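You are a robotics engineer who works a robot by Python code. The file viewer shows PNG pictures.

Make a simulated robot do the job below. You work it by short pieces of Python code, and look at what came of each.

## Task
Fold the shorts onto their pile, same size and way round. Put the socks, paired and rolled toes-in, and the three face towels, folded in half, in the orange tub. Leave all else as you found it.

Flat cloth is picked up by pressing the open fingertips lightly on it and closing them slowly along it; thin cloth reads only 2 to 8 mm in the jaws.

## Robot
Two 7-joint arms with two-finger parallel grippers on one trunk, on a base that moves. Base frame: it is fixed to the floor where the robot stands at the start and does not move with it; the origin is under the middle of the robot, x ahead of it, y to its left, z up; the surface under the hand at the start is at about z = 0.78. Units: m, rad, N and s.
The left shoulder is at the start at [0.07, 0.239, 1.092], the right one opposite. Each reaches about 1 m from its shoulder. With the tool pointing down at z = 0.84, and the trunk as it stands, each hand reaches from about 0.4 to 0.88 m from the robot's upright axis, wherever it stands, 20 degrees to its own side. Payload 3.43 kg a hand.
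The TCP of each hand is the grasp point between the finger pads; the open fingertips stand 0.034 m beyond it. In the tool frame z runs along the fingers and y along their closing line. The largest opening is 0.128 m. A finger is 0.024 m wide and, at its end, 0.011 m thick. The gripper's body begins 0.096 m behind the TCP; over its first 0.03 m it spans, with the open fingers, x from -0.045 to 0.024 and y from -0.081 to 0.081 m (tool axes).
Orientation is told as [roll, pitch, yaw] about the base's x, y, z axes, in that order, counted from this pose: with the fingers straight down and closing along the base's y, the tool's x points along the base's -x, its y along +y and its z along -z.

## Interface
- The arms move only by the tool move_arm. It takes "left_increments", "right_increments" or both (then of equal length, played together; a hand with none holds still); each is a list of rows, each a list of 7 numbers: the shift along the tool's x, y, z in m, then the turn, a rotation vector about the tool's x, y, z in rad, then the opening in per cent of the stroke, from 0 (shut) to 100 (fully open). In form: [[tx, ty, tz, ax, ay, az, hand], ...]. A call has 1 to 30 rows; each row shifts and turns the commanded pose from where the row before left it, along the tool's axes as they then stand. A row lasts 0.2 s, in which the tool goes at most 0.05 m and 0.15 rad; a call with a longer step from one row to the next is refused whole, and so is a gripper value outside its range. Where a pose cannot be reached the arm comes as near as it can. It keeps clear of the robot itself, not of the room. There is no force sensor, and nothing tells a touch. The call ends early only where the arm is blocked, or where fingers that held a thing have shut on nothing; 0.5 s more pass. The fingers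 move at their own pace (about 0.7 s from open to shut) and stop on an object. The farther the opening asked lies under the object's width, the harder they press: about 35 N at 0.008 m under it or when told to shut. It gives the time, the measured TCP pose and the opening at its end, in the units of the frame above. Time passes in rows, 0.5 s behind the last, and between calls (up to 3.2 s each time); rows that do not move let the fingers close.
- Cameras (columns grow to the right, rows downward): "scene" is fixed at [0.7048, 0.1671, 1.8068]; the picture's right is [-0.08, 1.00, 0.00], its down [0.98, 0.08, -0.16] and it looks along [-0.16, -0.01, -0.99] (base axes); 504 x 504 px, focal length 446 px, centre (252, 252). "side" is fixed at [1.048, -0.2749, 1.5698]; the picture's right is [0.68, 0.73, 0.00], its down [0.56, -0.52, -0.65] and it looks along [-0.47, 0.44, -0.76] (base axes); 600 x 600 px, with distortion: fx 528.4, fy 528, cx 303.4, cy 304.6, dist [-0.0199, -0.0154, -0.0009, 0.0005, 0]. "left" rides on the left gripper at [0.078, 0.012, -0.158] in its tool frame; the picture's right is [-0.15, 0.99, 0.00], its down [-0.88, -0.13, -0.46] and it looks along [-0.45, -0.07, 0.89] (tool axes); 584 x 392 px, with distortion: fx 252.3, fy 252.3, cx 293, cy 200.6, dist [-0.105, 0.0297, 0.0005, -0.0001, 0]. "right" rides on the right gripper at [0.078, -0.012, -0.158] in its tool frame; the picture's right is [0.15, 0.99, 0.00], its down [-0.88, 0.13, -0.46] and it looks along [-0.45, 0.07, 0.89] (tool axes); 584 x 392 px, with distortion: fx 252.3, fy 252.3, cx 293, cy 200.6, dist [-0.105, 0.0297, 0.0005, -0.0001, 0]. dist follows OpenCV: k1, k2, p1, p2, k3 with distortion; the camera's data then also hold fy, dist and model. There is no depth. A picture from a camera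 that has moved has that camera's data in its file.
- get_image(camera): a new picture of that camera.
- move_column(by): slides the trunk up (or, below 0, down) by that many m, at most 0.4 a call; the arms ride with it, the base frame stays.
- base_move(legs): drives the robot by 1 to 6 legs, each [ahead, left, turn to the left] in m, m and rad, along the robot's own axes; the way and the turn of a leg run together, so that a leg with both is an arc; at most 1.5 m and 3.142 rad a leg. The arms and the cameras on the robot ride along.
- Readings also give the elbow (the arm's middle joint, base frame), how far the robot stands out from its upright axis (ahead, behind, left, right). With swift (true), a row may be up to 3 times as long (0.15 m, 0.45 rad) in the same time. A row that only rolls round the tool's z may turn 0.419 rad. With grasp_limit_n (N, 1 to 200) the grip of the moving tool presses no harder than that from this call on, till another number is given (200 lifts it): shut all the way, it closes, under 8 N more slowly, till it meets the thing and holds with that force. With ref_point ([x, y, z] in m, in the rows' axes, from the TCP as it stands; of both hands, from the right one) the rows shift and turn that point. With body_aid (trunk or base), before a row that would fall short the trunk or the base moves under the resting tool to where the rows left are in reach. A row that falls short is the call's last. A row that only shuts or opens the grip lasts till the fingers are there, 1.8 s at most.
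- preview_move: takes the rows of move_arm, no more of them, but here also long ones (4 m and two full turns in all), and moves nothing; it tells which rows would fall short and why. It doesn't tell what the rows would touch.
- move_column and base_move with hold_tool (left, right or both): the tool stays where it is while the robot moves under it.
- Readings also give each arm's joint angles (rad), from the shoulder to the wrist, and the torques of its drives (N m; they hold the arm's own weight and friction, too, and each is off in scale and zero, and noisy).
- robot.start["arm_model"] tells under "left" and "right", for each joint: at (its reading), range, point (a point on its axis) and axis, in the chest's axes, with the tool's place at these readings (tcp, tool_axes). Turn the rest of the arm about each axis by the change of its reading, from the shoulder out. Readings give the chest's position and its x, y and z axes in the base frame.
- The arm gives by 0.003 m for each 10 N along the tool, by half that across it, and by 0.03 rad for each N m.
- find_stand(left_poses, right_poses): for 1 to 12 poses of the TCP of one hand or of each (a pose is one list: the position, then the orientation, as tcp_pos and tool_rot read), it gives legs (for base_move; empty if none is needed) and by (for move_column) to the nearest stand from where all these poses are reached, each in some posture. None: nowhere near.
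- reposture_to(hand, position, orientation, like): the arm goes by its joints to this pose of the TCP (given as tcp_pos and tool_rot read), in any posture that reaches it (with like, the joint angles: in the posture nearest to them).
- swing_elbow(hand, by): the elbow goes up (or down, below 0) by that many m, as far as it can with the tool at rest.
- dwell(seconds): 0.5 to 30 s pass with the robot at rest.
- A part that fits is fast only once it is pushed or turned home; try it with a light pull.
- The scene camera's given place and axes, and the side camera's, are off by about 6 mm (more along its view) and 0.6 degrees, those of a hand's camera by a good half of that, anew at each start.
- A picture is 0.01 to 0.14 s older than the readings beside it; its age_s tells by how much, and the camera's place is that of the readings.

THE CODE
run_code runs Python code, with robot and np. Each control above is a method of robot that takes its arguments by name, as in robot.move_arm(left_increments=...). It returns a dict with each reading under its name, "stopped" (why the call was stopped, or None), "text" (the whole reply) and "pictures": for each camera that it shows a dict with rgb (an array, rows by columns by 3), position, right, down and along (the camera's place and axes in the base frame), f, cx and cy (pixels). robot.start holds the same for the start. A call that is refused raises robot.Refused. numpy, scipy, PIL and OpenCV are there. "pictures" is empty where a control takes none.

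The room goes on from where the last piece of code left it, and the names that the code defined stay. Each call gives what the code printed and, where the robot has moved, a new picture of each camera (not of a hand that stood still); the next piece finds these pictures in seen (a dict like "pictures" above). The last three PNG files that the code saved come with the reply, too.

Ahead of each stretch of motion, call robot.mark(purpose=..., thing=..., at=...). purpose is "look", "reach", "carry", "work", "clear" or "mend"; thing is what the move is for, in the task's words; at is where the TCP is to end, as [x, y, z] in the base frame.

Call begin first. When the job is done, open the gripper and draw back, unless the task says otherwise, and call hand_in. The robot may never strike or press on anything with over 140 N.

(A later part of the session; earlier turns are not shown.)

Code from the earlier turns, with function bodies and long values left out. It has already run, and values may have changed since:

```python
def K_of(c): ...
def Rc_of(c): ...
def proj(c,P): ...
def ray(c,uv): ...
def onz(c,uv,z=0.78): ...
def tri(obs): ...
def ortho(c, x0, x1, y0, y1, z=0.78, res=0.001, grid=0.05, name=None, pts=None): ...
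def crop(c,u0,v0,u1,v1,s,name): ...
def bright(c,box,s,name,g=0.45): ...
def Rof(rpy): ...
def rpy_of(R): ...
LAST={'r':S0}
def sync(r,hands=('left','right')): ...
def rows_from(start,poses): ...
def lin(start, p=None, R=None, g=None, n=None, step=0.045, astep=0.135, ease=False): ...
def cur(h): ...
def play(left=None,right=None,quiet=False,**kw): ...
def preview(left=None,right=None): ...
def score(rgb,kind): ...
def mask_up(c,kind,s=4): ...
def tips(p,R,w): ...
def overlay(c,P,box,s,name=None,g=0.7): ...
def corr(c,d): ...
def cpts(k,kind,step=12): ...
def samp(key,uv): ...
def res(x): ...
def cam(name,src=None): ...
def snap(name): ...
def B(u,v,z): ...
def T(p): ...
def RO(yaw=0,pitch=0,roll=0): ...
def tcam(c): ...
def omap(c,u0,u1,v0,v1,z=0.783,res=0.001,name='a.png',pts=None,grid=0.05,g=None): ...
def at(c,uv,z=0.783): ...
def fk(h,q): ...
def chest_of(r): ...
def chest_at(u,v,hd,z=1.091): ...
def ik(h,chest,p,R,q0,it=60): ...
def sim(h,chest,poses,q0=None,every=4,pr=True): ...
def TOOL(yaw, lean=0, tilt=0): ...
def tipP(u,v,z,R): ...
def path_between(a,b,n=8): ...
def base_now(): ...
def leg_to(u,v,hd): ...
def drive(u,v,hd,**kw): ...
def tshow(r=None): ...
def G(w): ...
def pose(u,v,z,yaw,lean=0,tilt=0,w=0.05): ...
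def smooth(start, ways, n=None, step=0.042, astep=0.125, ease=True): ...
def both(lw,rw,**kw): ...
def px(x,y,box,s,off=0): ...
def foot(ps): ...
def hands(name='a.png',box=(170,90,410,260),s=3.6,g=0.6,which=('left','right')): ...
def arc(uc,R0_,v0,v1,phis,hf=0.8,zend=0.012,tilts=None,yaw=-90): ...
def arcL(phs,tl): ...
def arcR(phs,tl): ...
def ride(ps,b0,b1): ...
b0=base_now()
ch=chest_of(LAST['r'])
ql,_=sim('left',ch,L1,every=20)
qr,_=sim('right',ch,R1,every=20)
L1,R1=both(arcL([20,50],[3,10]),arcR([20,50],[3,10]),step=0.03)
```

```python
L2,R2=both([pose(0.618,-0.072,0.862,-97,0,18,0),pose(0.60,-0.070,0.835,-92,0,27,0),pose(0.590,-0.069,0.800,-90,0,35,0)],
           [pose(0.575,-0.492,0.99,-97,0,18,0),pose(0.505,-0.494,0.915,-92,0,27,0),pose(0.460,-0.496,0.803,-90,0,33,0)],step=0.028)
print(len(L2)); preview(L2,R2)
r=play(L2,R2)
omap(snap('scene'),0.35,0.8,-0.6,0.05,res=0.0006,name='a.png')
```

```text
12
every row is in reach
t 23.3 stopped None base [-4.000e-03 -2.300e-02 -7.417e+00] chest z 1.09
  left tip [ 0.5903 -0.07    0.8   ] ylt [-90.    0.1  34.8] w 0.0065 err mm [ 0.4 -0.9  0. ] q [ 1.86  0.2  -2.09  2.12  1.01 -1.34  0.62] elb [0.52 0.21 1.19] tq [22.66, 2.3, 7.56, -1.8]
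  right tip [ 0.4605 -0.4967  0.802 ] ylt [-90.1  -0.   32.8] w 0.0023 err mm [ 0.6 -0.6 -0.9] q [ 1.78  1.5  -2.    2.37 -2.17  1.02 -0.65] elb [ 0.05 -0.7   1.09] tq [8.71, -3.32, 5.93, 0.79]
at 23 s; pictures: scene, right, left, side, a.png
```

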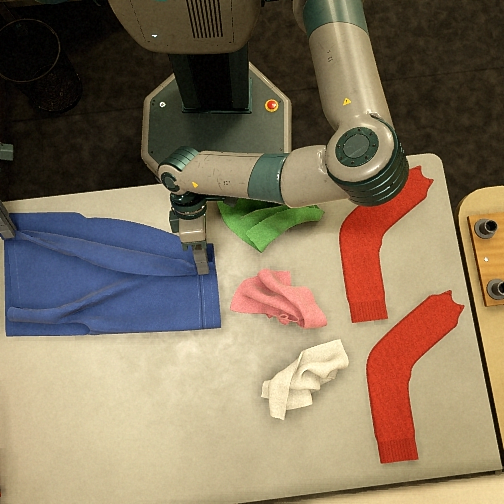

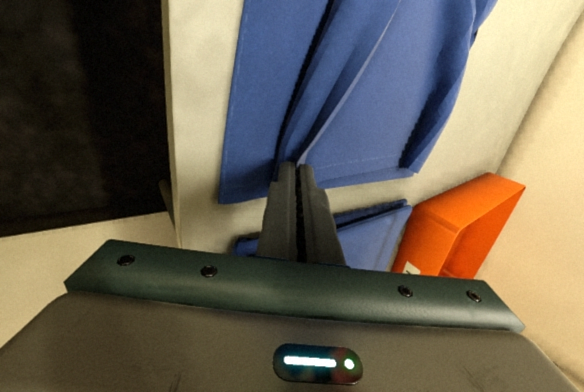

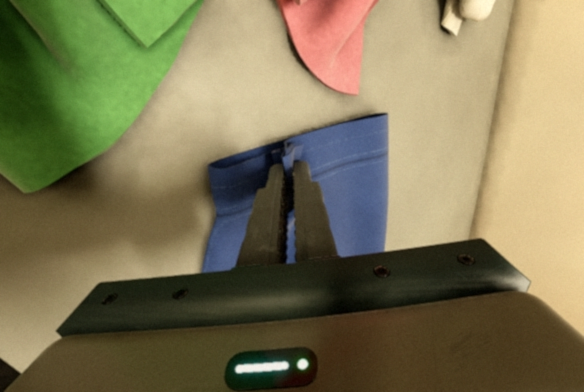

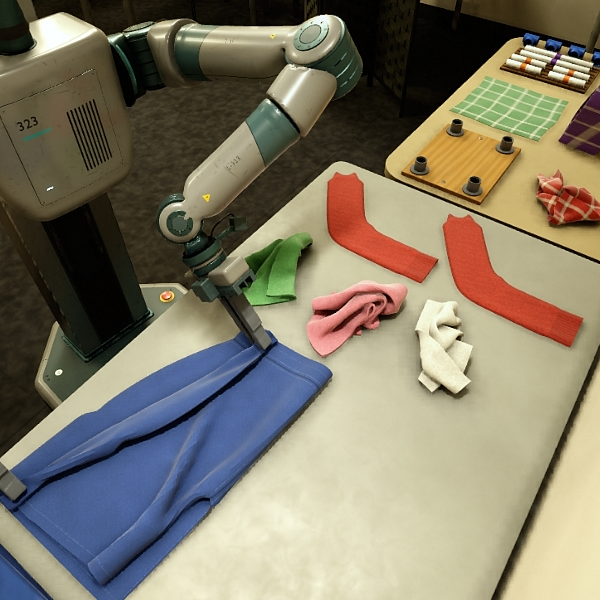

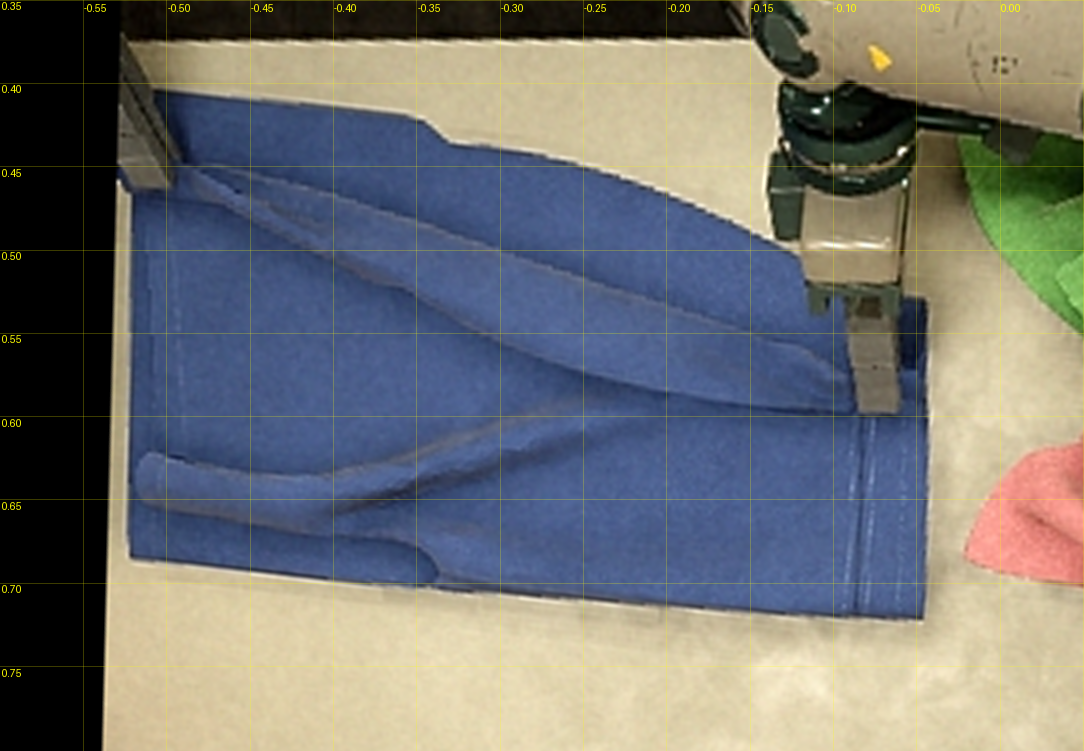

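```python
overlay(cam('side'),None,(0,300,350,600),4,'a.png',g=0.55)
overlay(cam('right'),None,(190,0,520,230),4,'b.png',g=0.6)
```

```text
at 23 s; pictures: a.png, b.png
```

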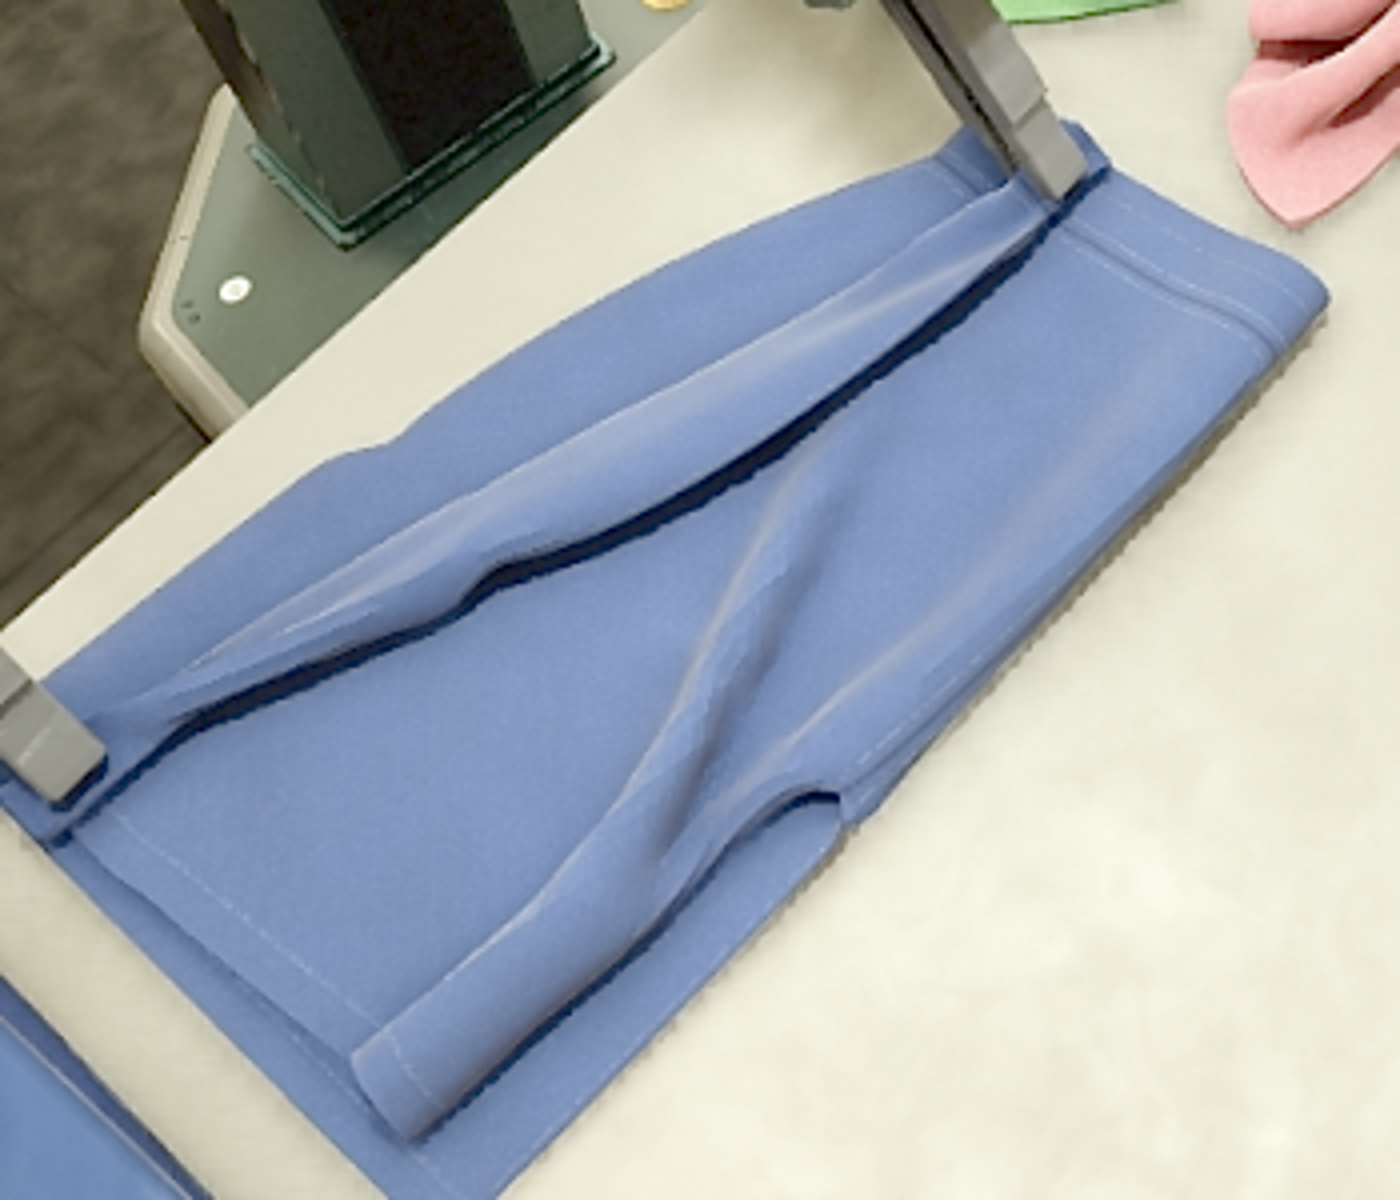

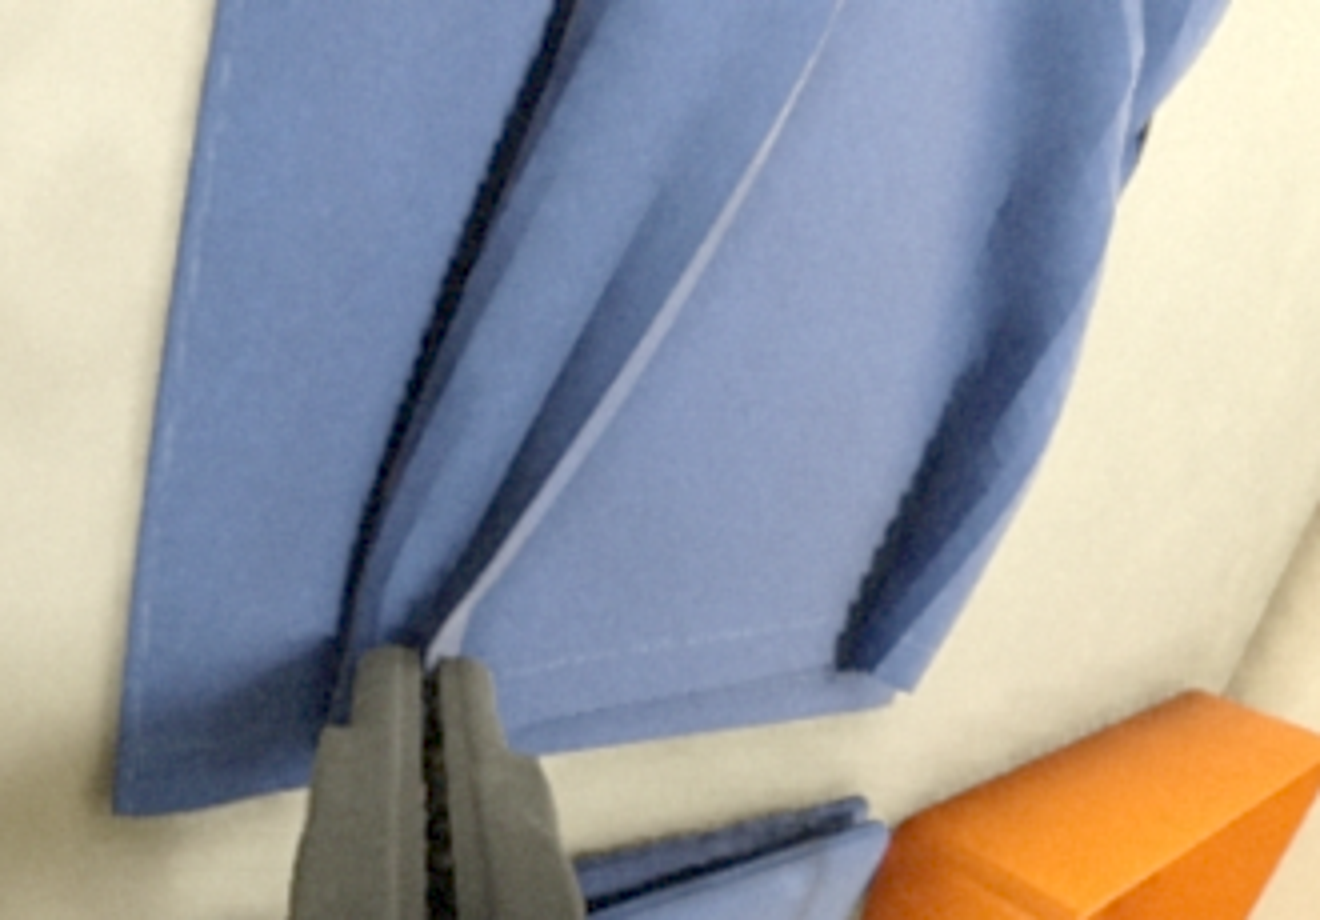

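```python
robot.mark(purpose='clear',thing='the shorts (let go of the folded leg)',at=list(map(float,B(0.40,-0.496,0.90))))
L=[pose(0.590,-0.069,0.803,-90,0,35,0.02),pose(0.585,-0.069,0.808,-90,0,35,0.04),pose(0.57,-0.069,0.822,-90,0,32,0.05),pose(0.555,-0.069,0.845,-90,0,27,0.05),pose(0.545,-0.069,0.87,-90,0,22,0.05)]
Rr=[pose(0.460,-0.496,0.805,-90,0,33,0.02),pose(0.455,-0.496,0.81,-90,0,33,0.04),pose(0.443,-0.496,0.825,-90,0,28,0.05),pose(0.432,-0.496,0.847,-90,0,22,0.05),pose(0.428,-0.496,0.872,-90,0,16,0.05)]
preview(L,Rr)
r=play(L,Rr)
omap(snap('scene'),0.35,0.8,-0.6,0.05,res=0.0006,name='a.png')
overlay(snap('side'),None,(0,300,350,600),4,'b.png',g=0.55)
```

```text
every row is in reach
t 25.5 stopped None base [-4.000e-03 -2.300e-02 -7.417e+00] chest z 1.0915
  left tip [ 0.545  -0.0696  0.8701] ylt [-89.9   0.1  21.9] w 0.0504 err mm [ 0.  -0.6  0.1] q [ 1.98  0.27 -1.93  2.12  1.41 -1.3   0.42] elb [0.5  0.24 1.25] tq [21.83, 1.65, 8.5, -2.78]
  right tip [ 0.4283 -0.4967  0.8709] ylt [-90.1  -0.2  16.1] w 0.0502 err mm [ 0.2 -0.8 -1.1] q [ 1.94  1.42 -1.84  2.28 -1.66  1.4  -0.82] elb [ 0.08 -0.7   1.12] tq [10.66, -5.35, 6.56, -0.32]
at 25 s; pictures: scene, right, left, side, a.png, b.png
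```

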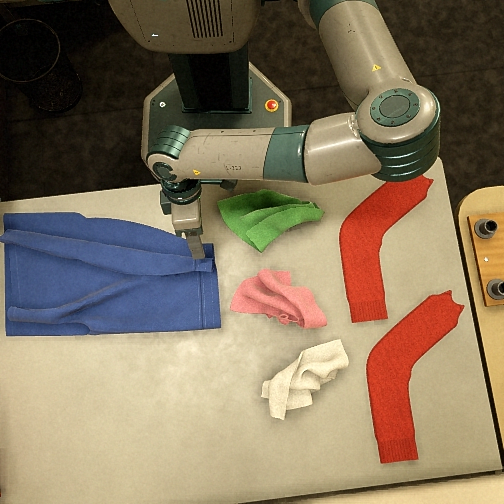

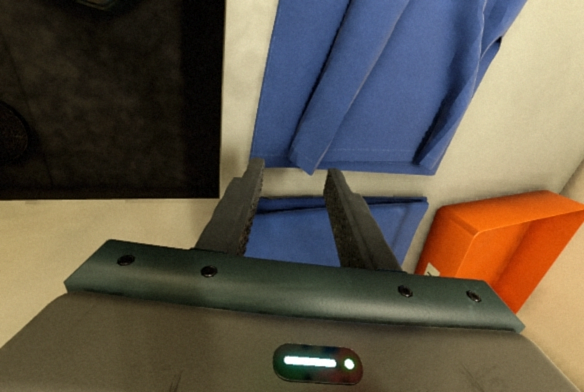

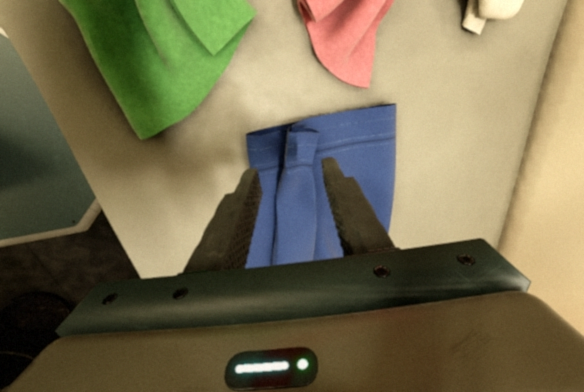

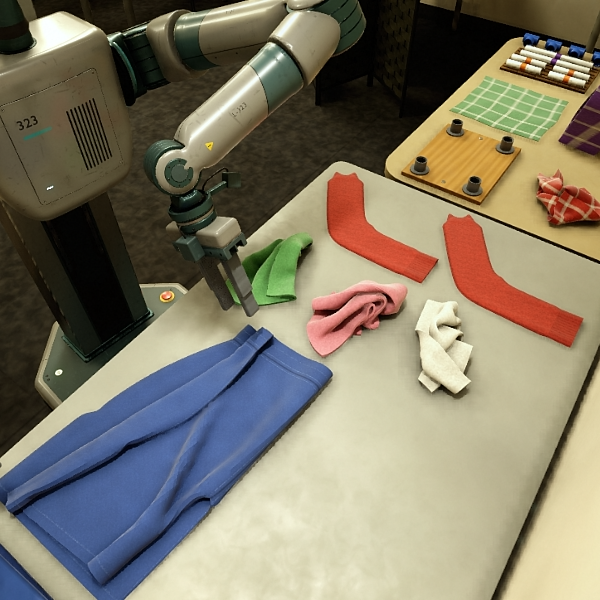

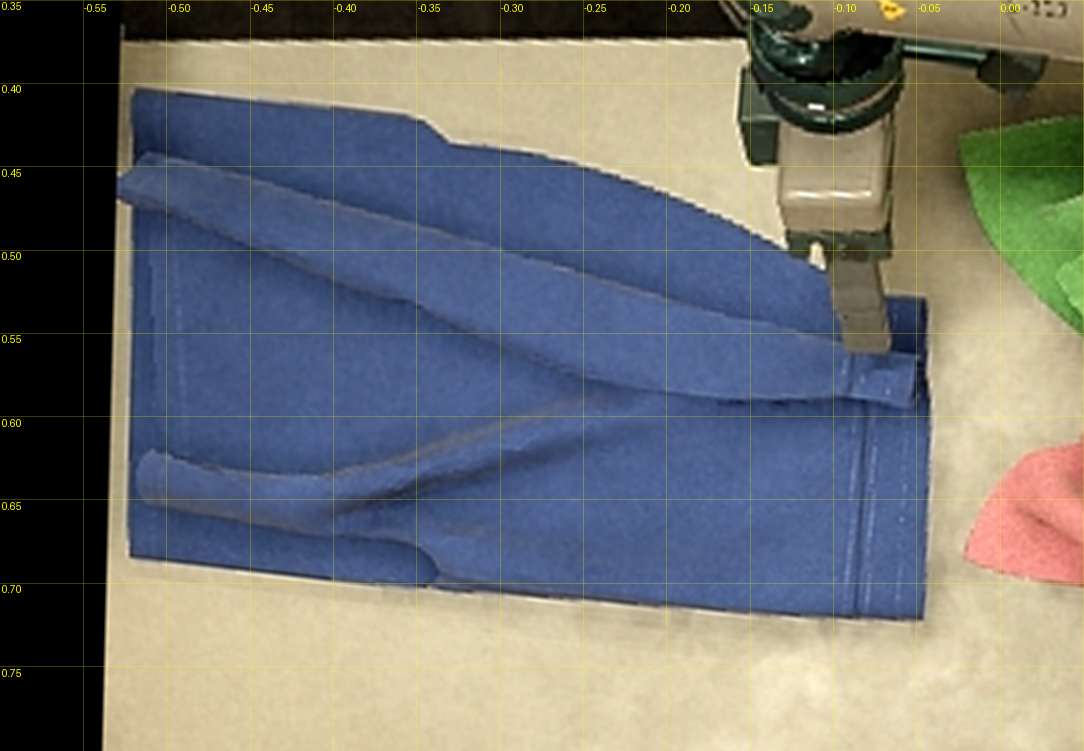

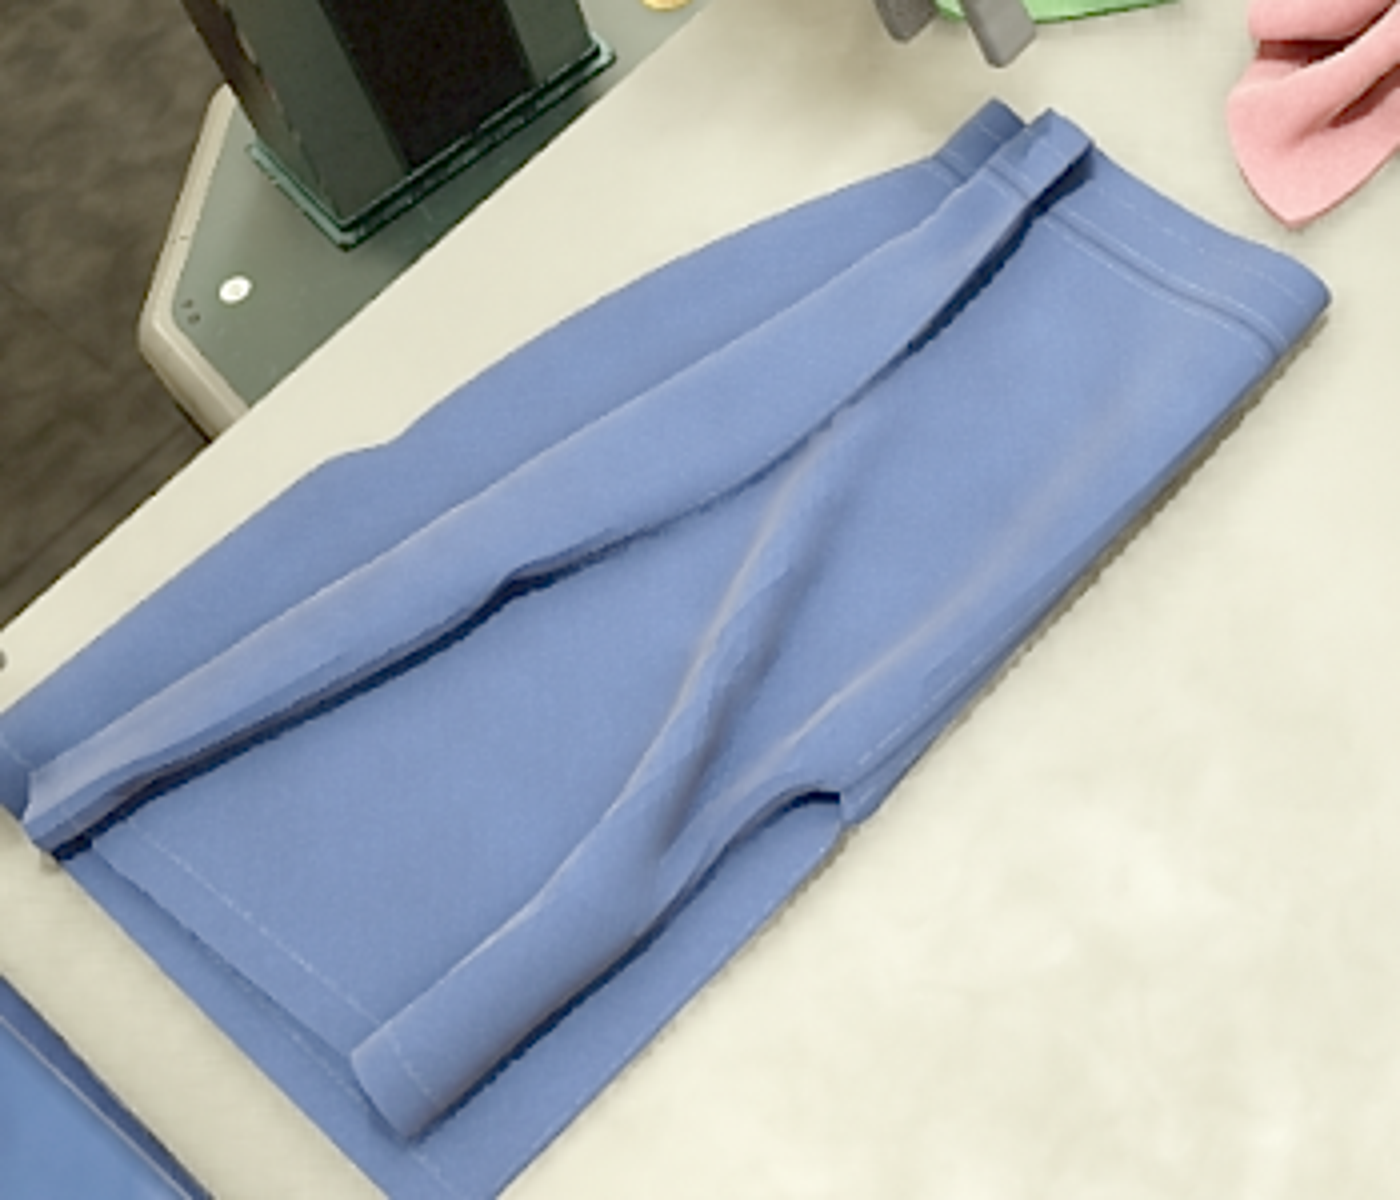

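```python
robot.mark(purpose='mend',thing='the shorts (brush the folded-back edge flat)',at=list(map(float,B(0.47,-0.135,0.822))))
Ls=(0.618,-0.160); Rs=(0.542,-0.405)
YL,YR=-184,-198
L,Rr=both([pose(0.60,-0.12,0.87,-140,0,8,0.08),pose(*Ls,0.812,YL,0,0,0.10)],[pose(0.51,-0.44,0.875,-150,0,5,0.08),pose(*Rs,0.812,YR,0,0,0.10)],astep=0.14)
print(len(L)); preview(L,Rr)
ch=chest_of(LAST['r']); sim('right',ch,Rr); sim('left',ch,L)
omap(cam('scene'),0.35,0.8,-0.6,0.05,res=0.0006,name='a.png',pts=np.vstack([foot(L[-1]),foot(Rr[-1])]))
```

```text
16
every row is in reach
right 3 tcp [ 0.46 -0.47  0.91] err 0.0 q [ 1.92  1.19 -1.85  2.16 -1.62  1.46 -0.28] elb [ 0.17 -0.68  1.14] wr [ 0.42 -0.45  1.14]
right 7 tcp [ 0.5  -0.44  0.91] err 0.0 q [ 1.89  1.01 -1.85  1.99 -1.52  1.52  0.22] elb [ 0.24 -0.65  1.16] wr [ 0.49 -0.42  1.14]
right 11 tcp [ 0.53 -0.42  0.89] err 0.0003 q [ 1.85  0.93 -1.86  1.89 -1.48  1.48  0.71] elb [ 0.27 -0.63  1.16] wr [ 0.53 -0.41  1.12]
right 15 tcp [ 0.54 -0.41  0.85] err 0.0001 q [ 1.77  0.89 -1.88  1.84 -1.49  1.39  1.11] elb [ 0.29 -0.62  1.14] wr [ 0.54 -0.41  1.08]
left 3 tcp [ 0.57 -0.09  0.9 ] err 0.0 q [ 1.93  0.3  -1.91  1.94  1.54 -1.2  -0.21] elb [0.5  0.25 1.23] wr [ 0.51 -0.07  1.13]
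left 7 tcp [ 0.6  -0.11  0.9 ] err 0.0 q [ 1.86  0.27 -1.85  1.7   1.73 -1.22 -0.89] elb [0.51 0.24 1.21] wr [ 0.57 -0.09  1.14]
left 11 tcp [ 0.61 -0.14  0.88] err 0.0 q [ 1.79  0.18 -1.83  1.51  1.78 -1.31 -1.44] elb [0.52 0.2  1.18] wr [ 0.6  -0.13  1.12]
left 15 tcp [ 0.62 -0.16  0.85] err 0.0001 q [ 1.72  0.09 -1.83  1.38  1.77 -1.35 -1.84] elb [0.52 0.16 1.15] wr [ 0.62 -0.16  1.08]
at 25 s; pictures: scene, side, a.png
```

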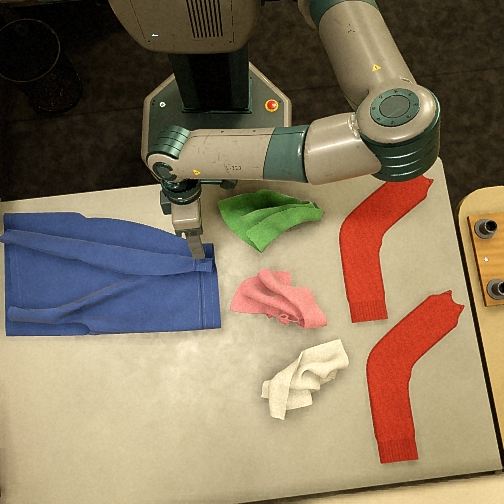

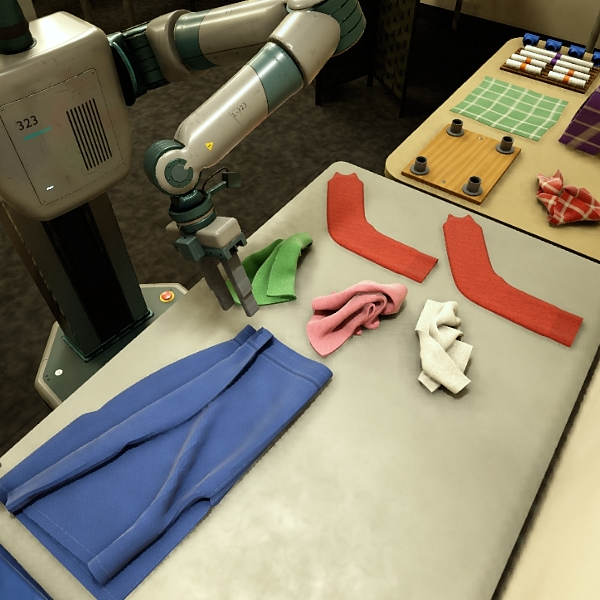

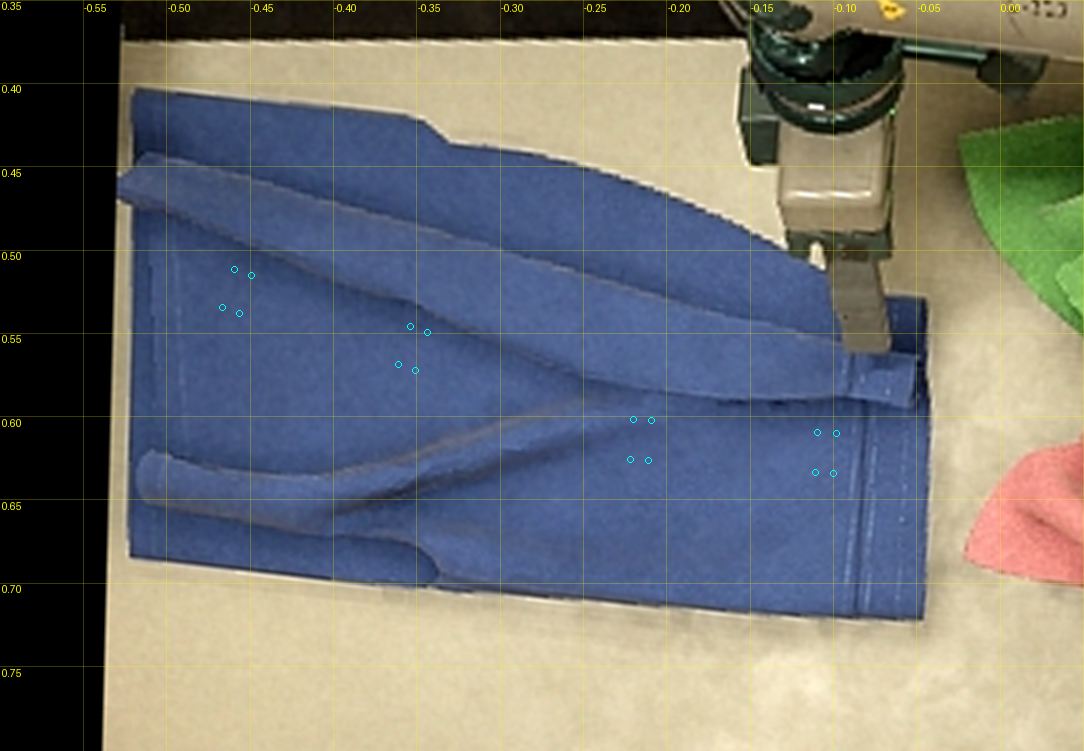

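```python
L+= [pose(*Ls,0.797,YL,0,0,0.10),pose(*Ls,0.788,YL,0,0,0.10)]
Rr+=[pose(*Rs,0.797,YR,0,0,0.10),pose(*Rs,0.7885,YR,0,0,0.10)]
r=play(L,Rr)
hands(box=(120,60,470,260),s=2.6)
```

```text
t 29.5 stopped None base [-4.000e-03 -2.300e-02 -7.417e+00] chest z 1.0913
  left tip [ 0.6183 -0.1601  0.7882] ylt [176.    0.2   0. ] w 0.1004 err mm [ 0.4 -0.1  0.2] q [ 1.69  0.09 -1.84  1.39  1.74 -1.34 -1.82] elb [0.52 0.16 1.13] tq [25.92, 1.44, 9.27, -1.69]
  right tip [ 0.5424 -0.4054  0.7875] ylt [1.62e+02 1.00e-01 0.00e+00] w 0.1004 err mm [ 0.5 -0.5 -1. ] q [ 1.77  0.89 -1.94  1.85 -1.51  1.33  1.12] elb [ 0.29 -0.62  1.14] tq [20.62, -1.91, 7.04, -0.44]
at 29 s; pictures: scene, right, left, side, a.png
```

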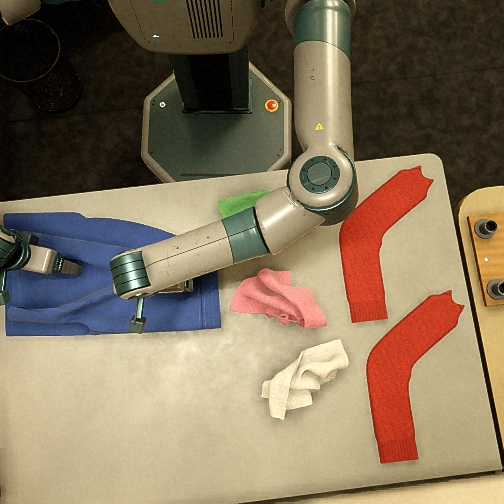

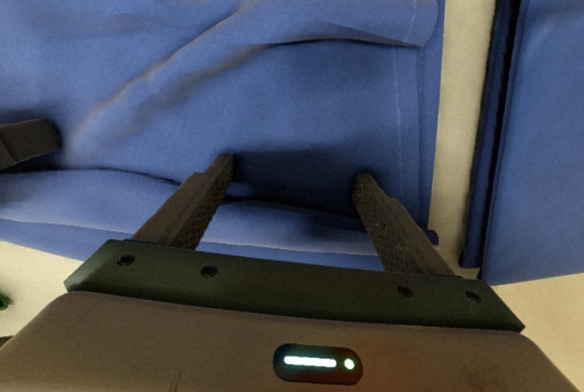

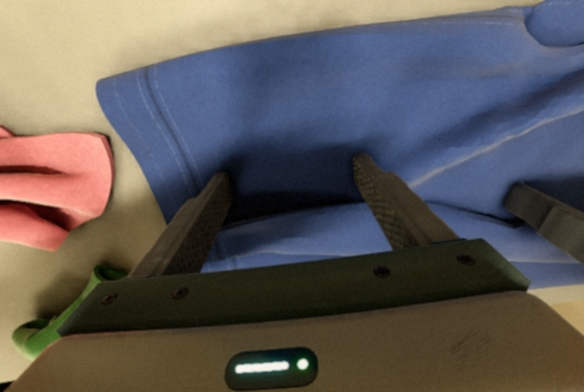

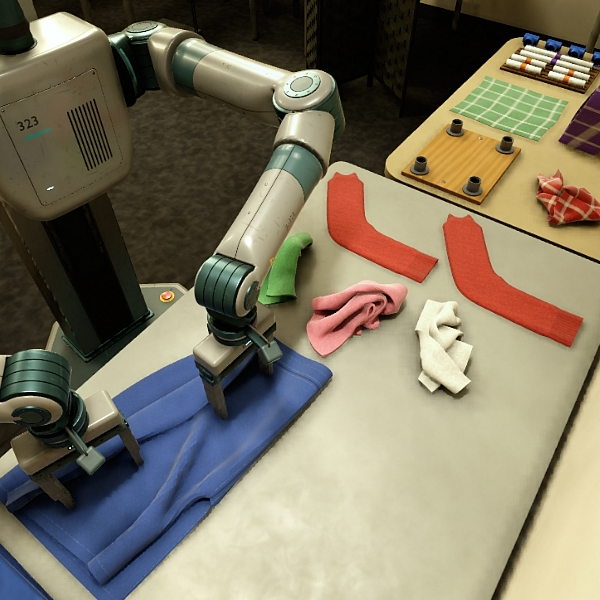

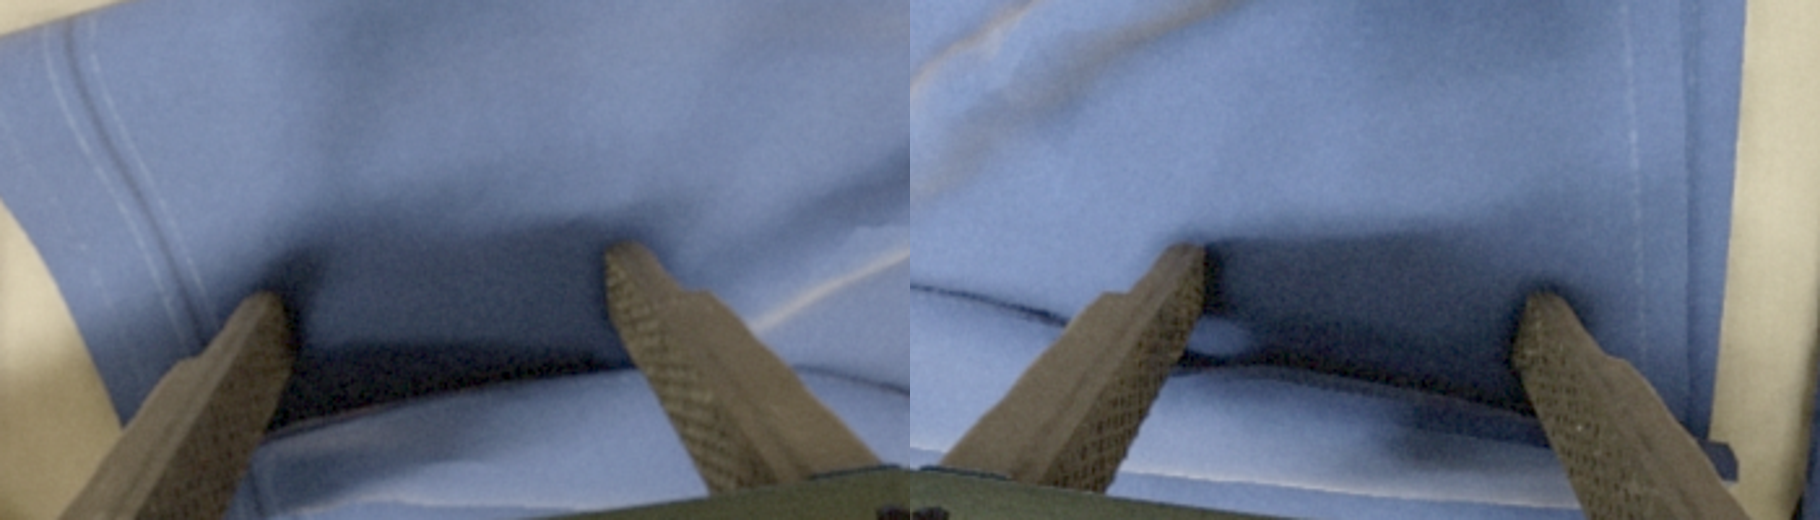

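```python
L=lin(cur('left'),*pose(0.545,-0.148,0.7885,YL-3,0,0,0.10),n=4)
Rr=lin(cur('right'),*pose(0.475,-0.390,0.7895,YR+2,0,0,0.10),n=4)
r=play(L,Rr)
```

```text
t 30.7 stopped None base [-4.000e-03 -2.300e-02 -7.417e+00] chest z 1.0912
  left tip [ 0.5458 -0.1482  0.7885] ylt [173.3  -0.3   0. ] w 0.1004 err mm [ 0.7 -0.1  0. ] q [ 1.72  0.13 -1.86  1.67  1.69 -1.3  -1.64] elb [0.52 0.18 1.15] tq [23.9, 1.8, 9.94, -1.57]
  right tip [ 0.4762 -0.3909  0.7882] ylt [ 1.641e+02 -3.000e-01 -1.000e-01] w 0.1004 err mm [ 1.  -0.9 -1.3] q [ 1.8   0.98 -1.96  2.08 -1.57  1.33  1.23] elb [ 0.25 -0.64  1.14] tq [17.61, -1.71, 6.67, -0.14]
at 31 s; pictures: scene, right, left, side
```

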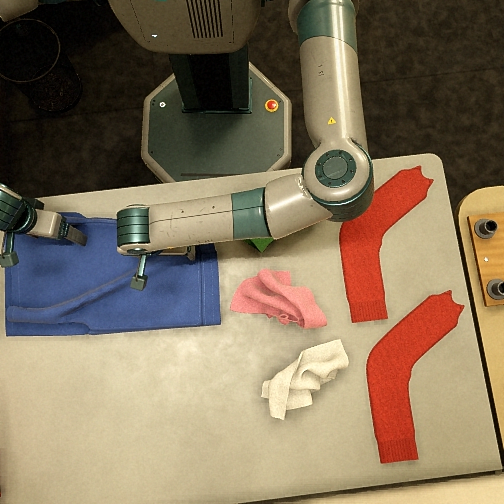

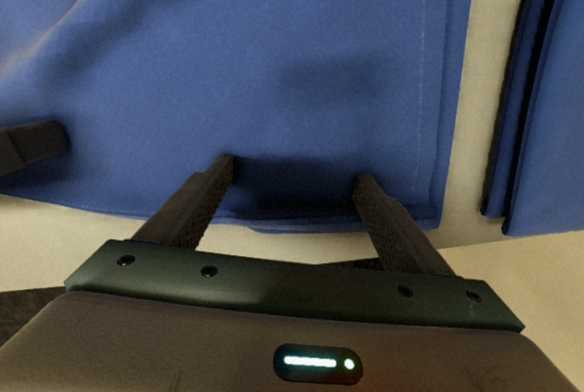

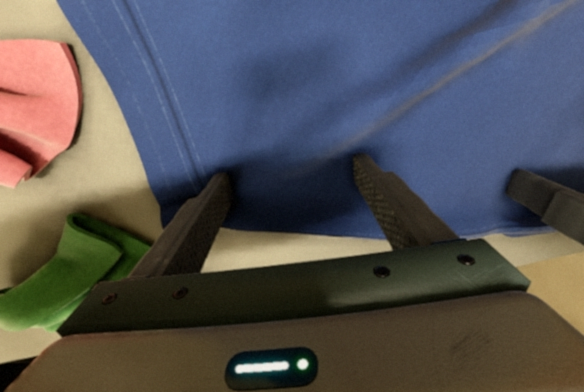

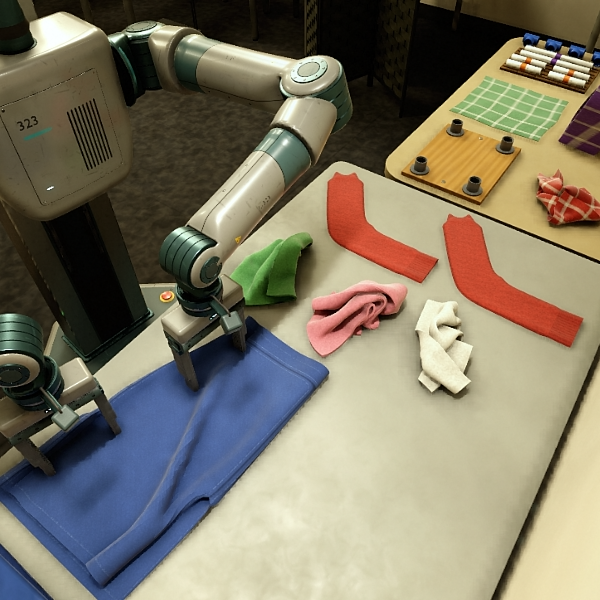

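```python
omap(cam('scene'),0.35,0.8,-0.6,0.05,res=0.0006,name='a.png',g=0.7)
overlay(cam('side'),None,(0,400,270,600),5,'b.png',g=0.55)
```

```text
at 31 s; pictures: a.png, b.png
```

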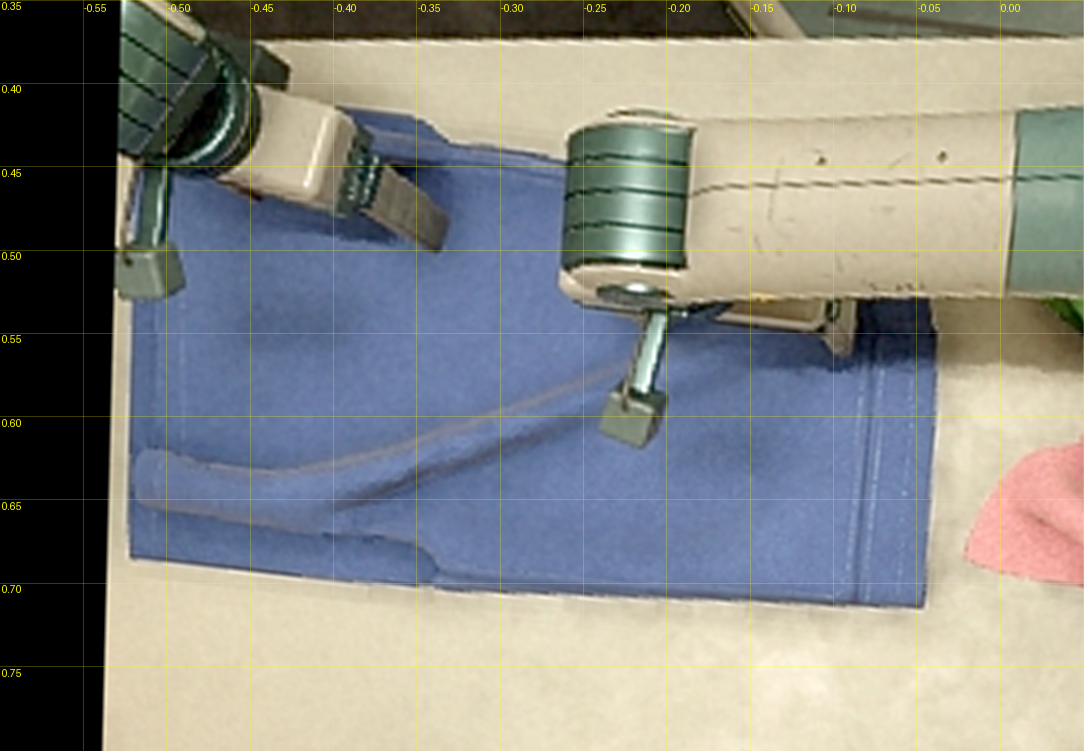

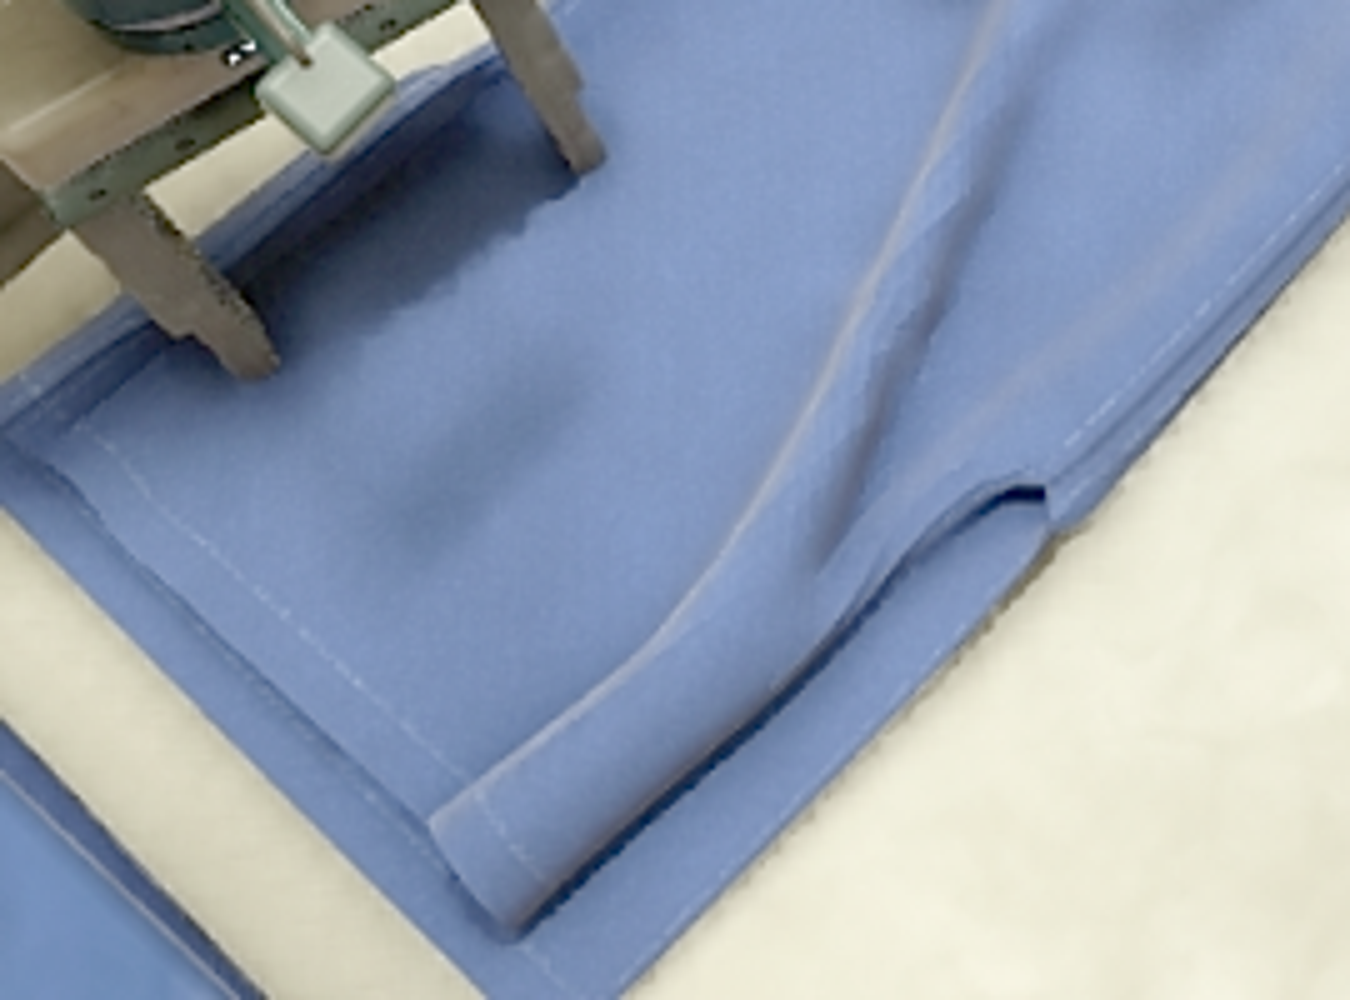

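```python
Rr=smooth(cur('right'),[pose(0.50,-0.405,0.794,-192,0,0,0.095),pose(0.58,-0.432,0.7905,-183,0,0,0.085)],step=0.035,ease=False)
Rr+=lin(Rr[-1],*pose(0.70,-0.435,0.7895,-180,0,0,0.085),n=6)
Rr+=[pose(0.712,-0.435,0.80,-180,0,0,0.085),pose(0.716,-0.432,0.825,-180,0,0,0.08),pose(0.712,-0.425,0.85,-180,0,0,0.07)]
L=smooth(cur('left'),[pose(0.55,-0.145,0.815,-187,0,0,0.10),pose(0.66,-0.075,0.88,-182,0,0,0.05)],n=len(Rr)-3)
preview(L,Rr)
r=play(L,Rr)
omap(snap('scene'),0.35,0.8,-0.6,0.05,res=0.0006,name='a.png',g=0.7)
```

```text
every row is in reach
t 34.3 stopped None base [-4.000e-03 -2.300e-02 -7.417e+00] chest z 1.0911
  left tip [ 0.6606 -0.0753  0.8787] ylt [178.    0.2   0. ] w 0.049 err mm [ 0.7 -0.3 -1.3] q [ 1.81  0.26 -1.79  1.42  1.82 -1.45 -1.94] elb [0.52 0.23 1.18] tq [26.75, 1.03, 9.77, -2.34]
  right tip [ 0.7136 -0.4258  0.8484] ylt [-1.799e+02  2.000e-01 -1.000e-01] w 0.0705 err mm [ 1.8 -0.8 -1.6] q [ 1.74  0.57 -1.85  1.1  -1.36  1.48  0.37] elb [ 0.38 -0.52  1.15] tq [28.33, -0.76, 6.24, -1.37]
at 34 s; pictures: scene, right, left, side, a.png
```

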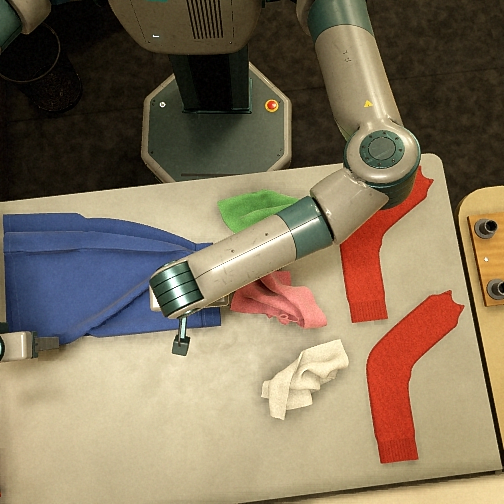

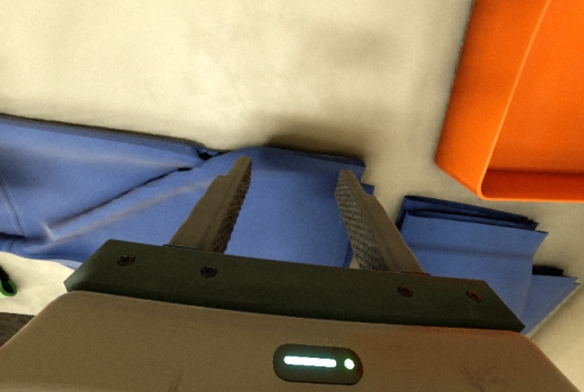

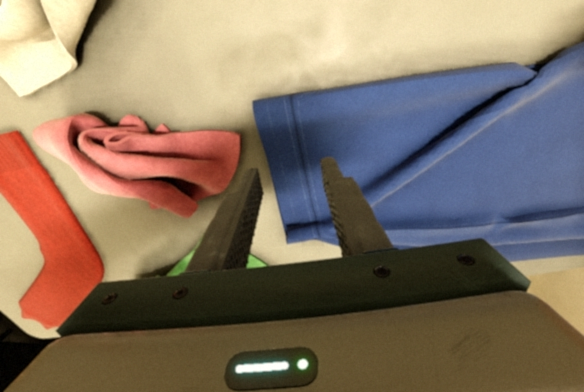

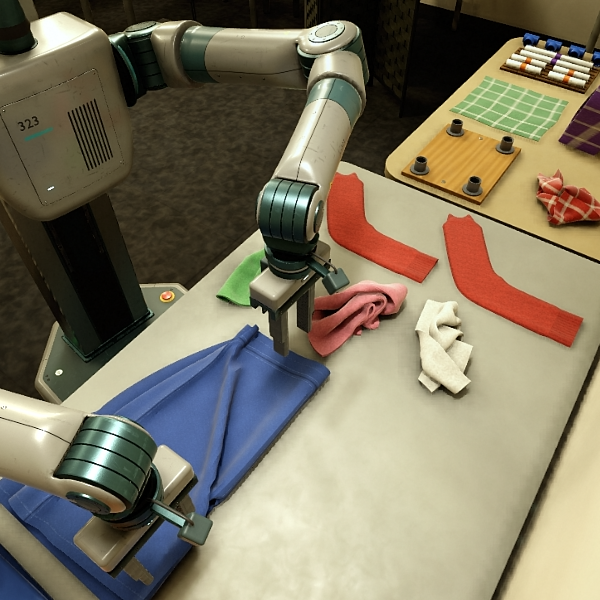

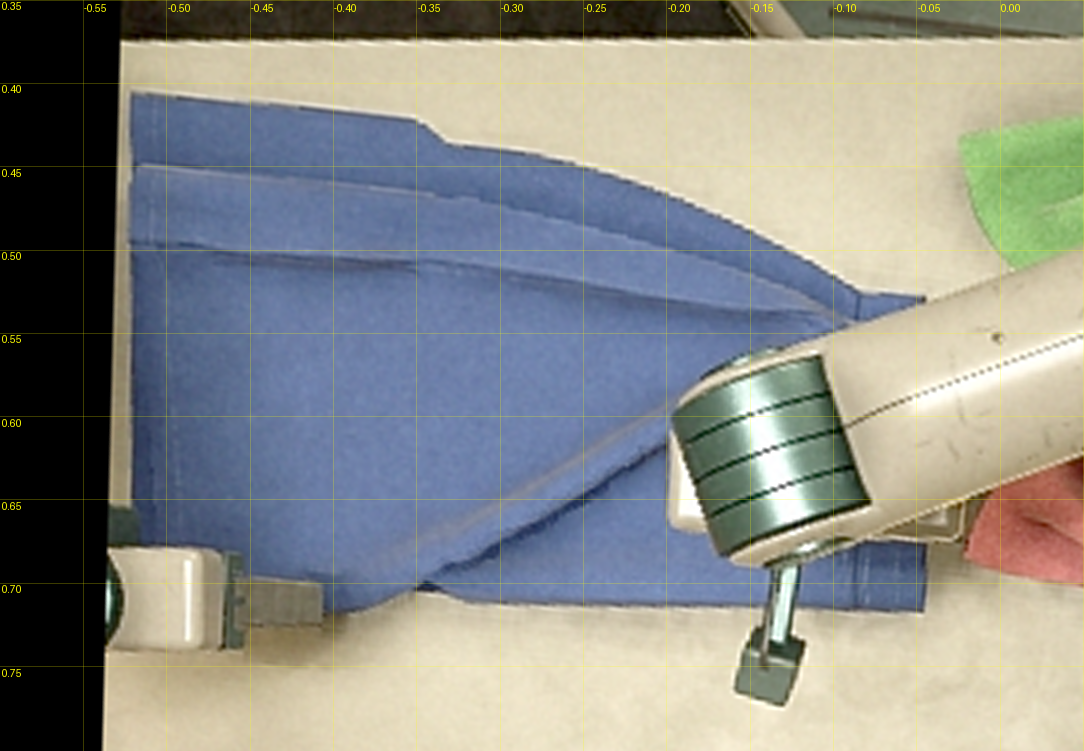

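```python
overlay(cam('side'),None,(0,300,350,600),4,'a.png',g=0.55)
overlay(cam('left'),None,(230,20,584,280),4,'b.png',g=0.6)
overlay(cam('right'),None,(0,100,400,280),4,'c.png',g=0.6)
```

```text
at 34 s; pictures: a.png, b.png, c.png
```

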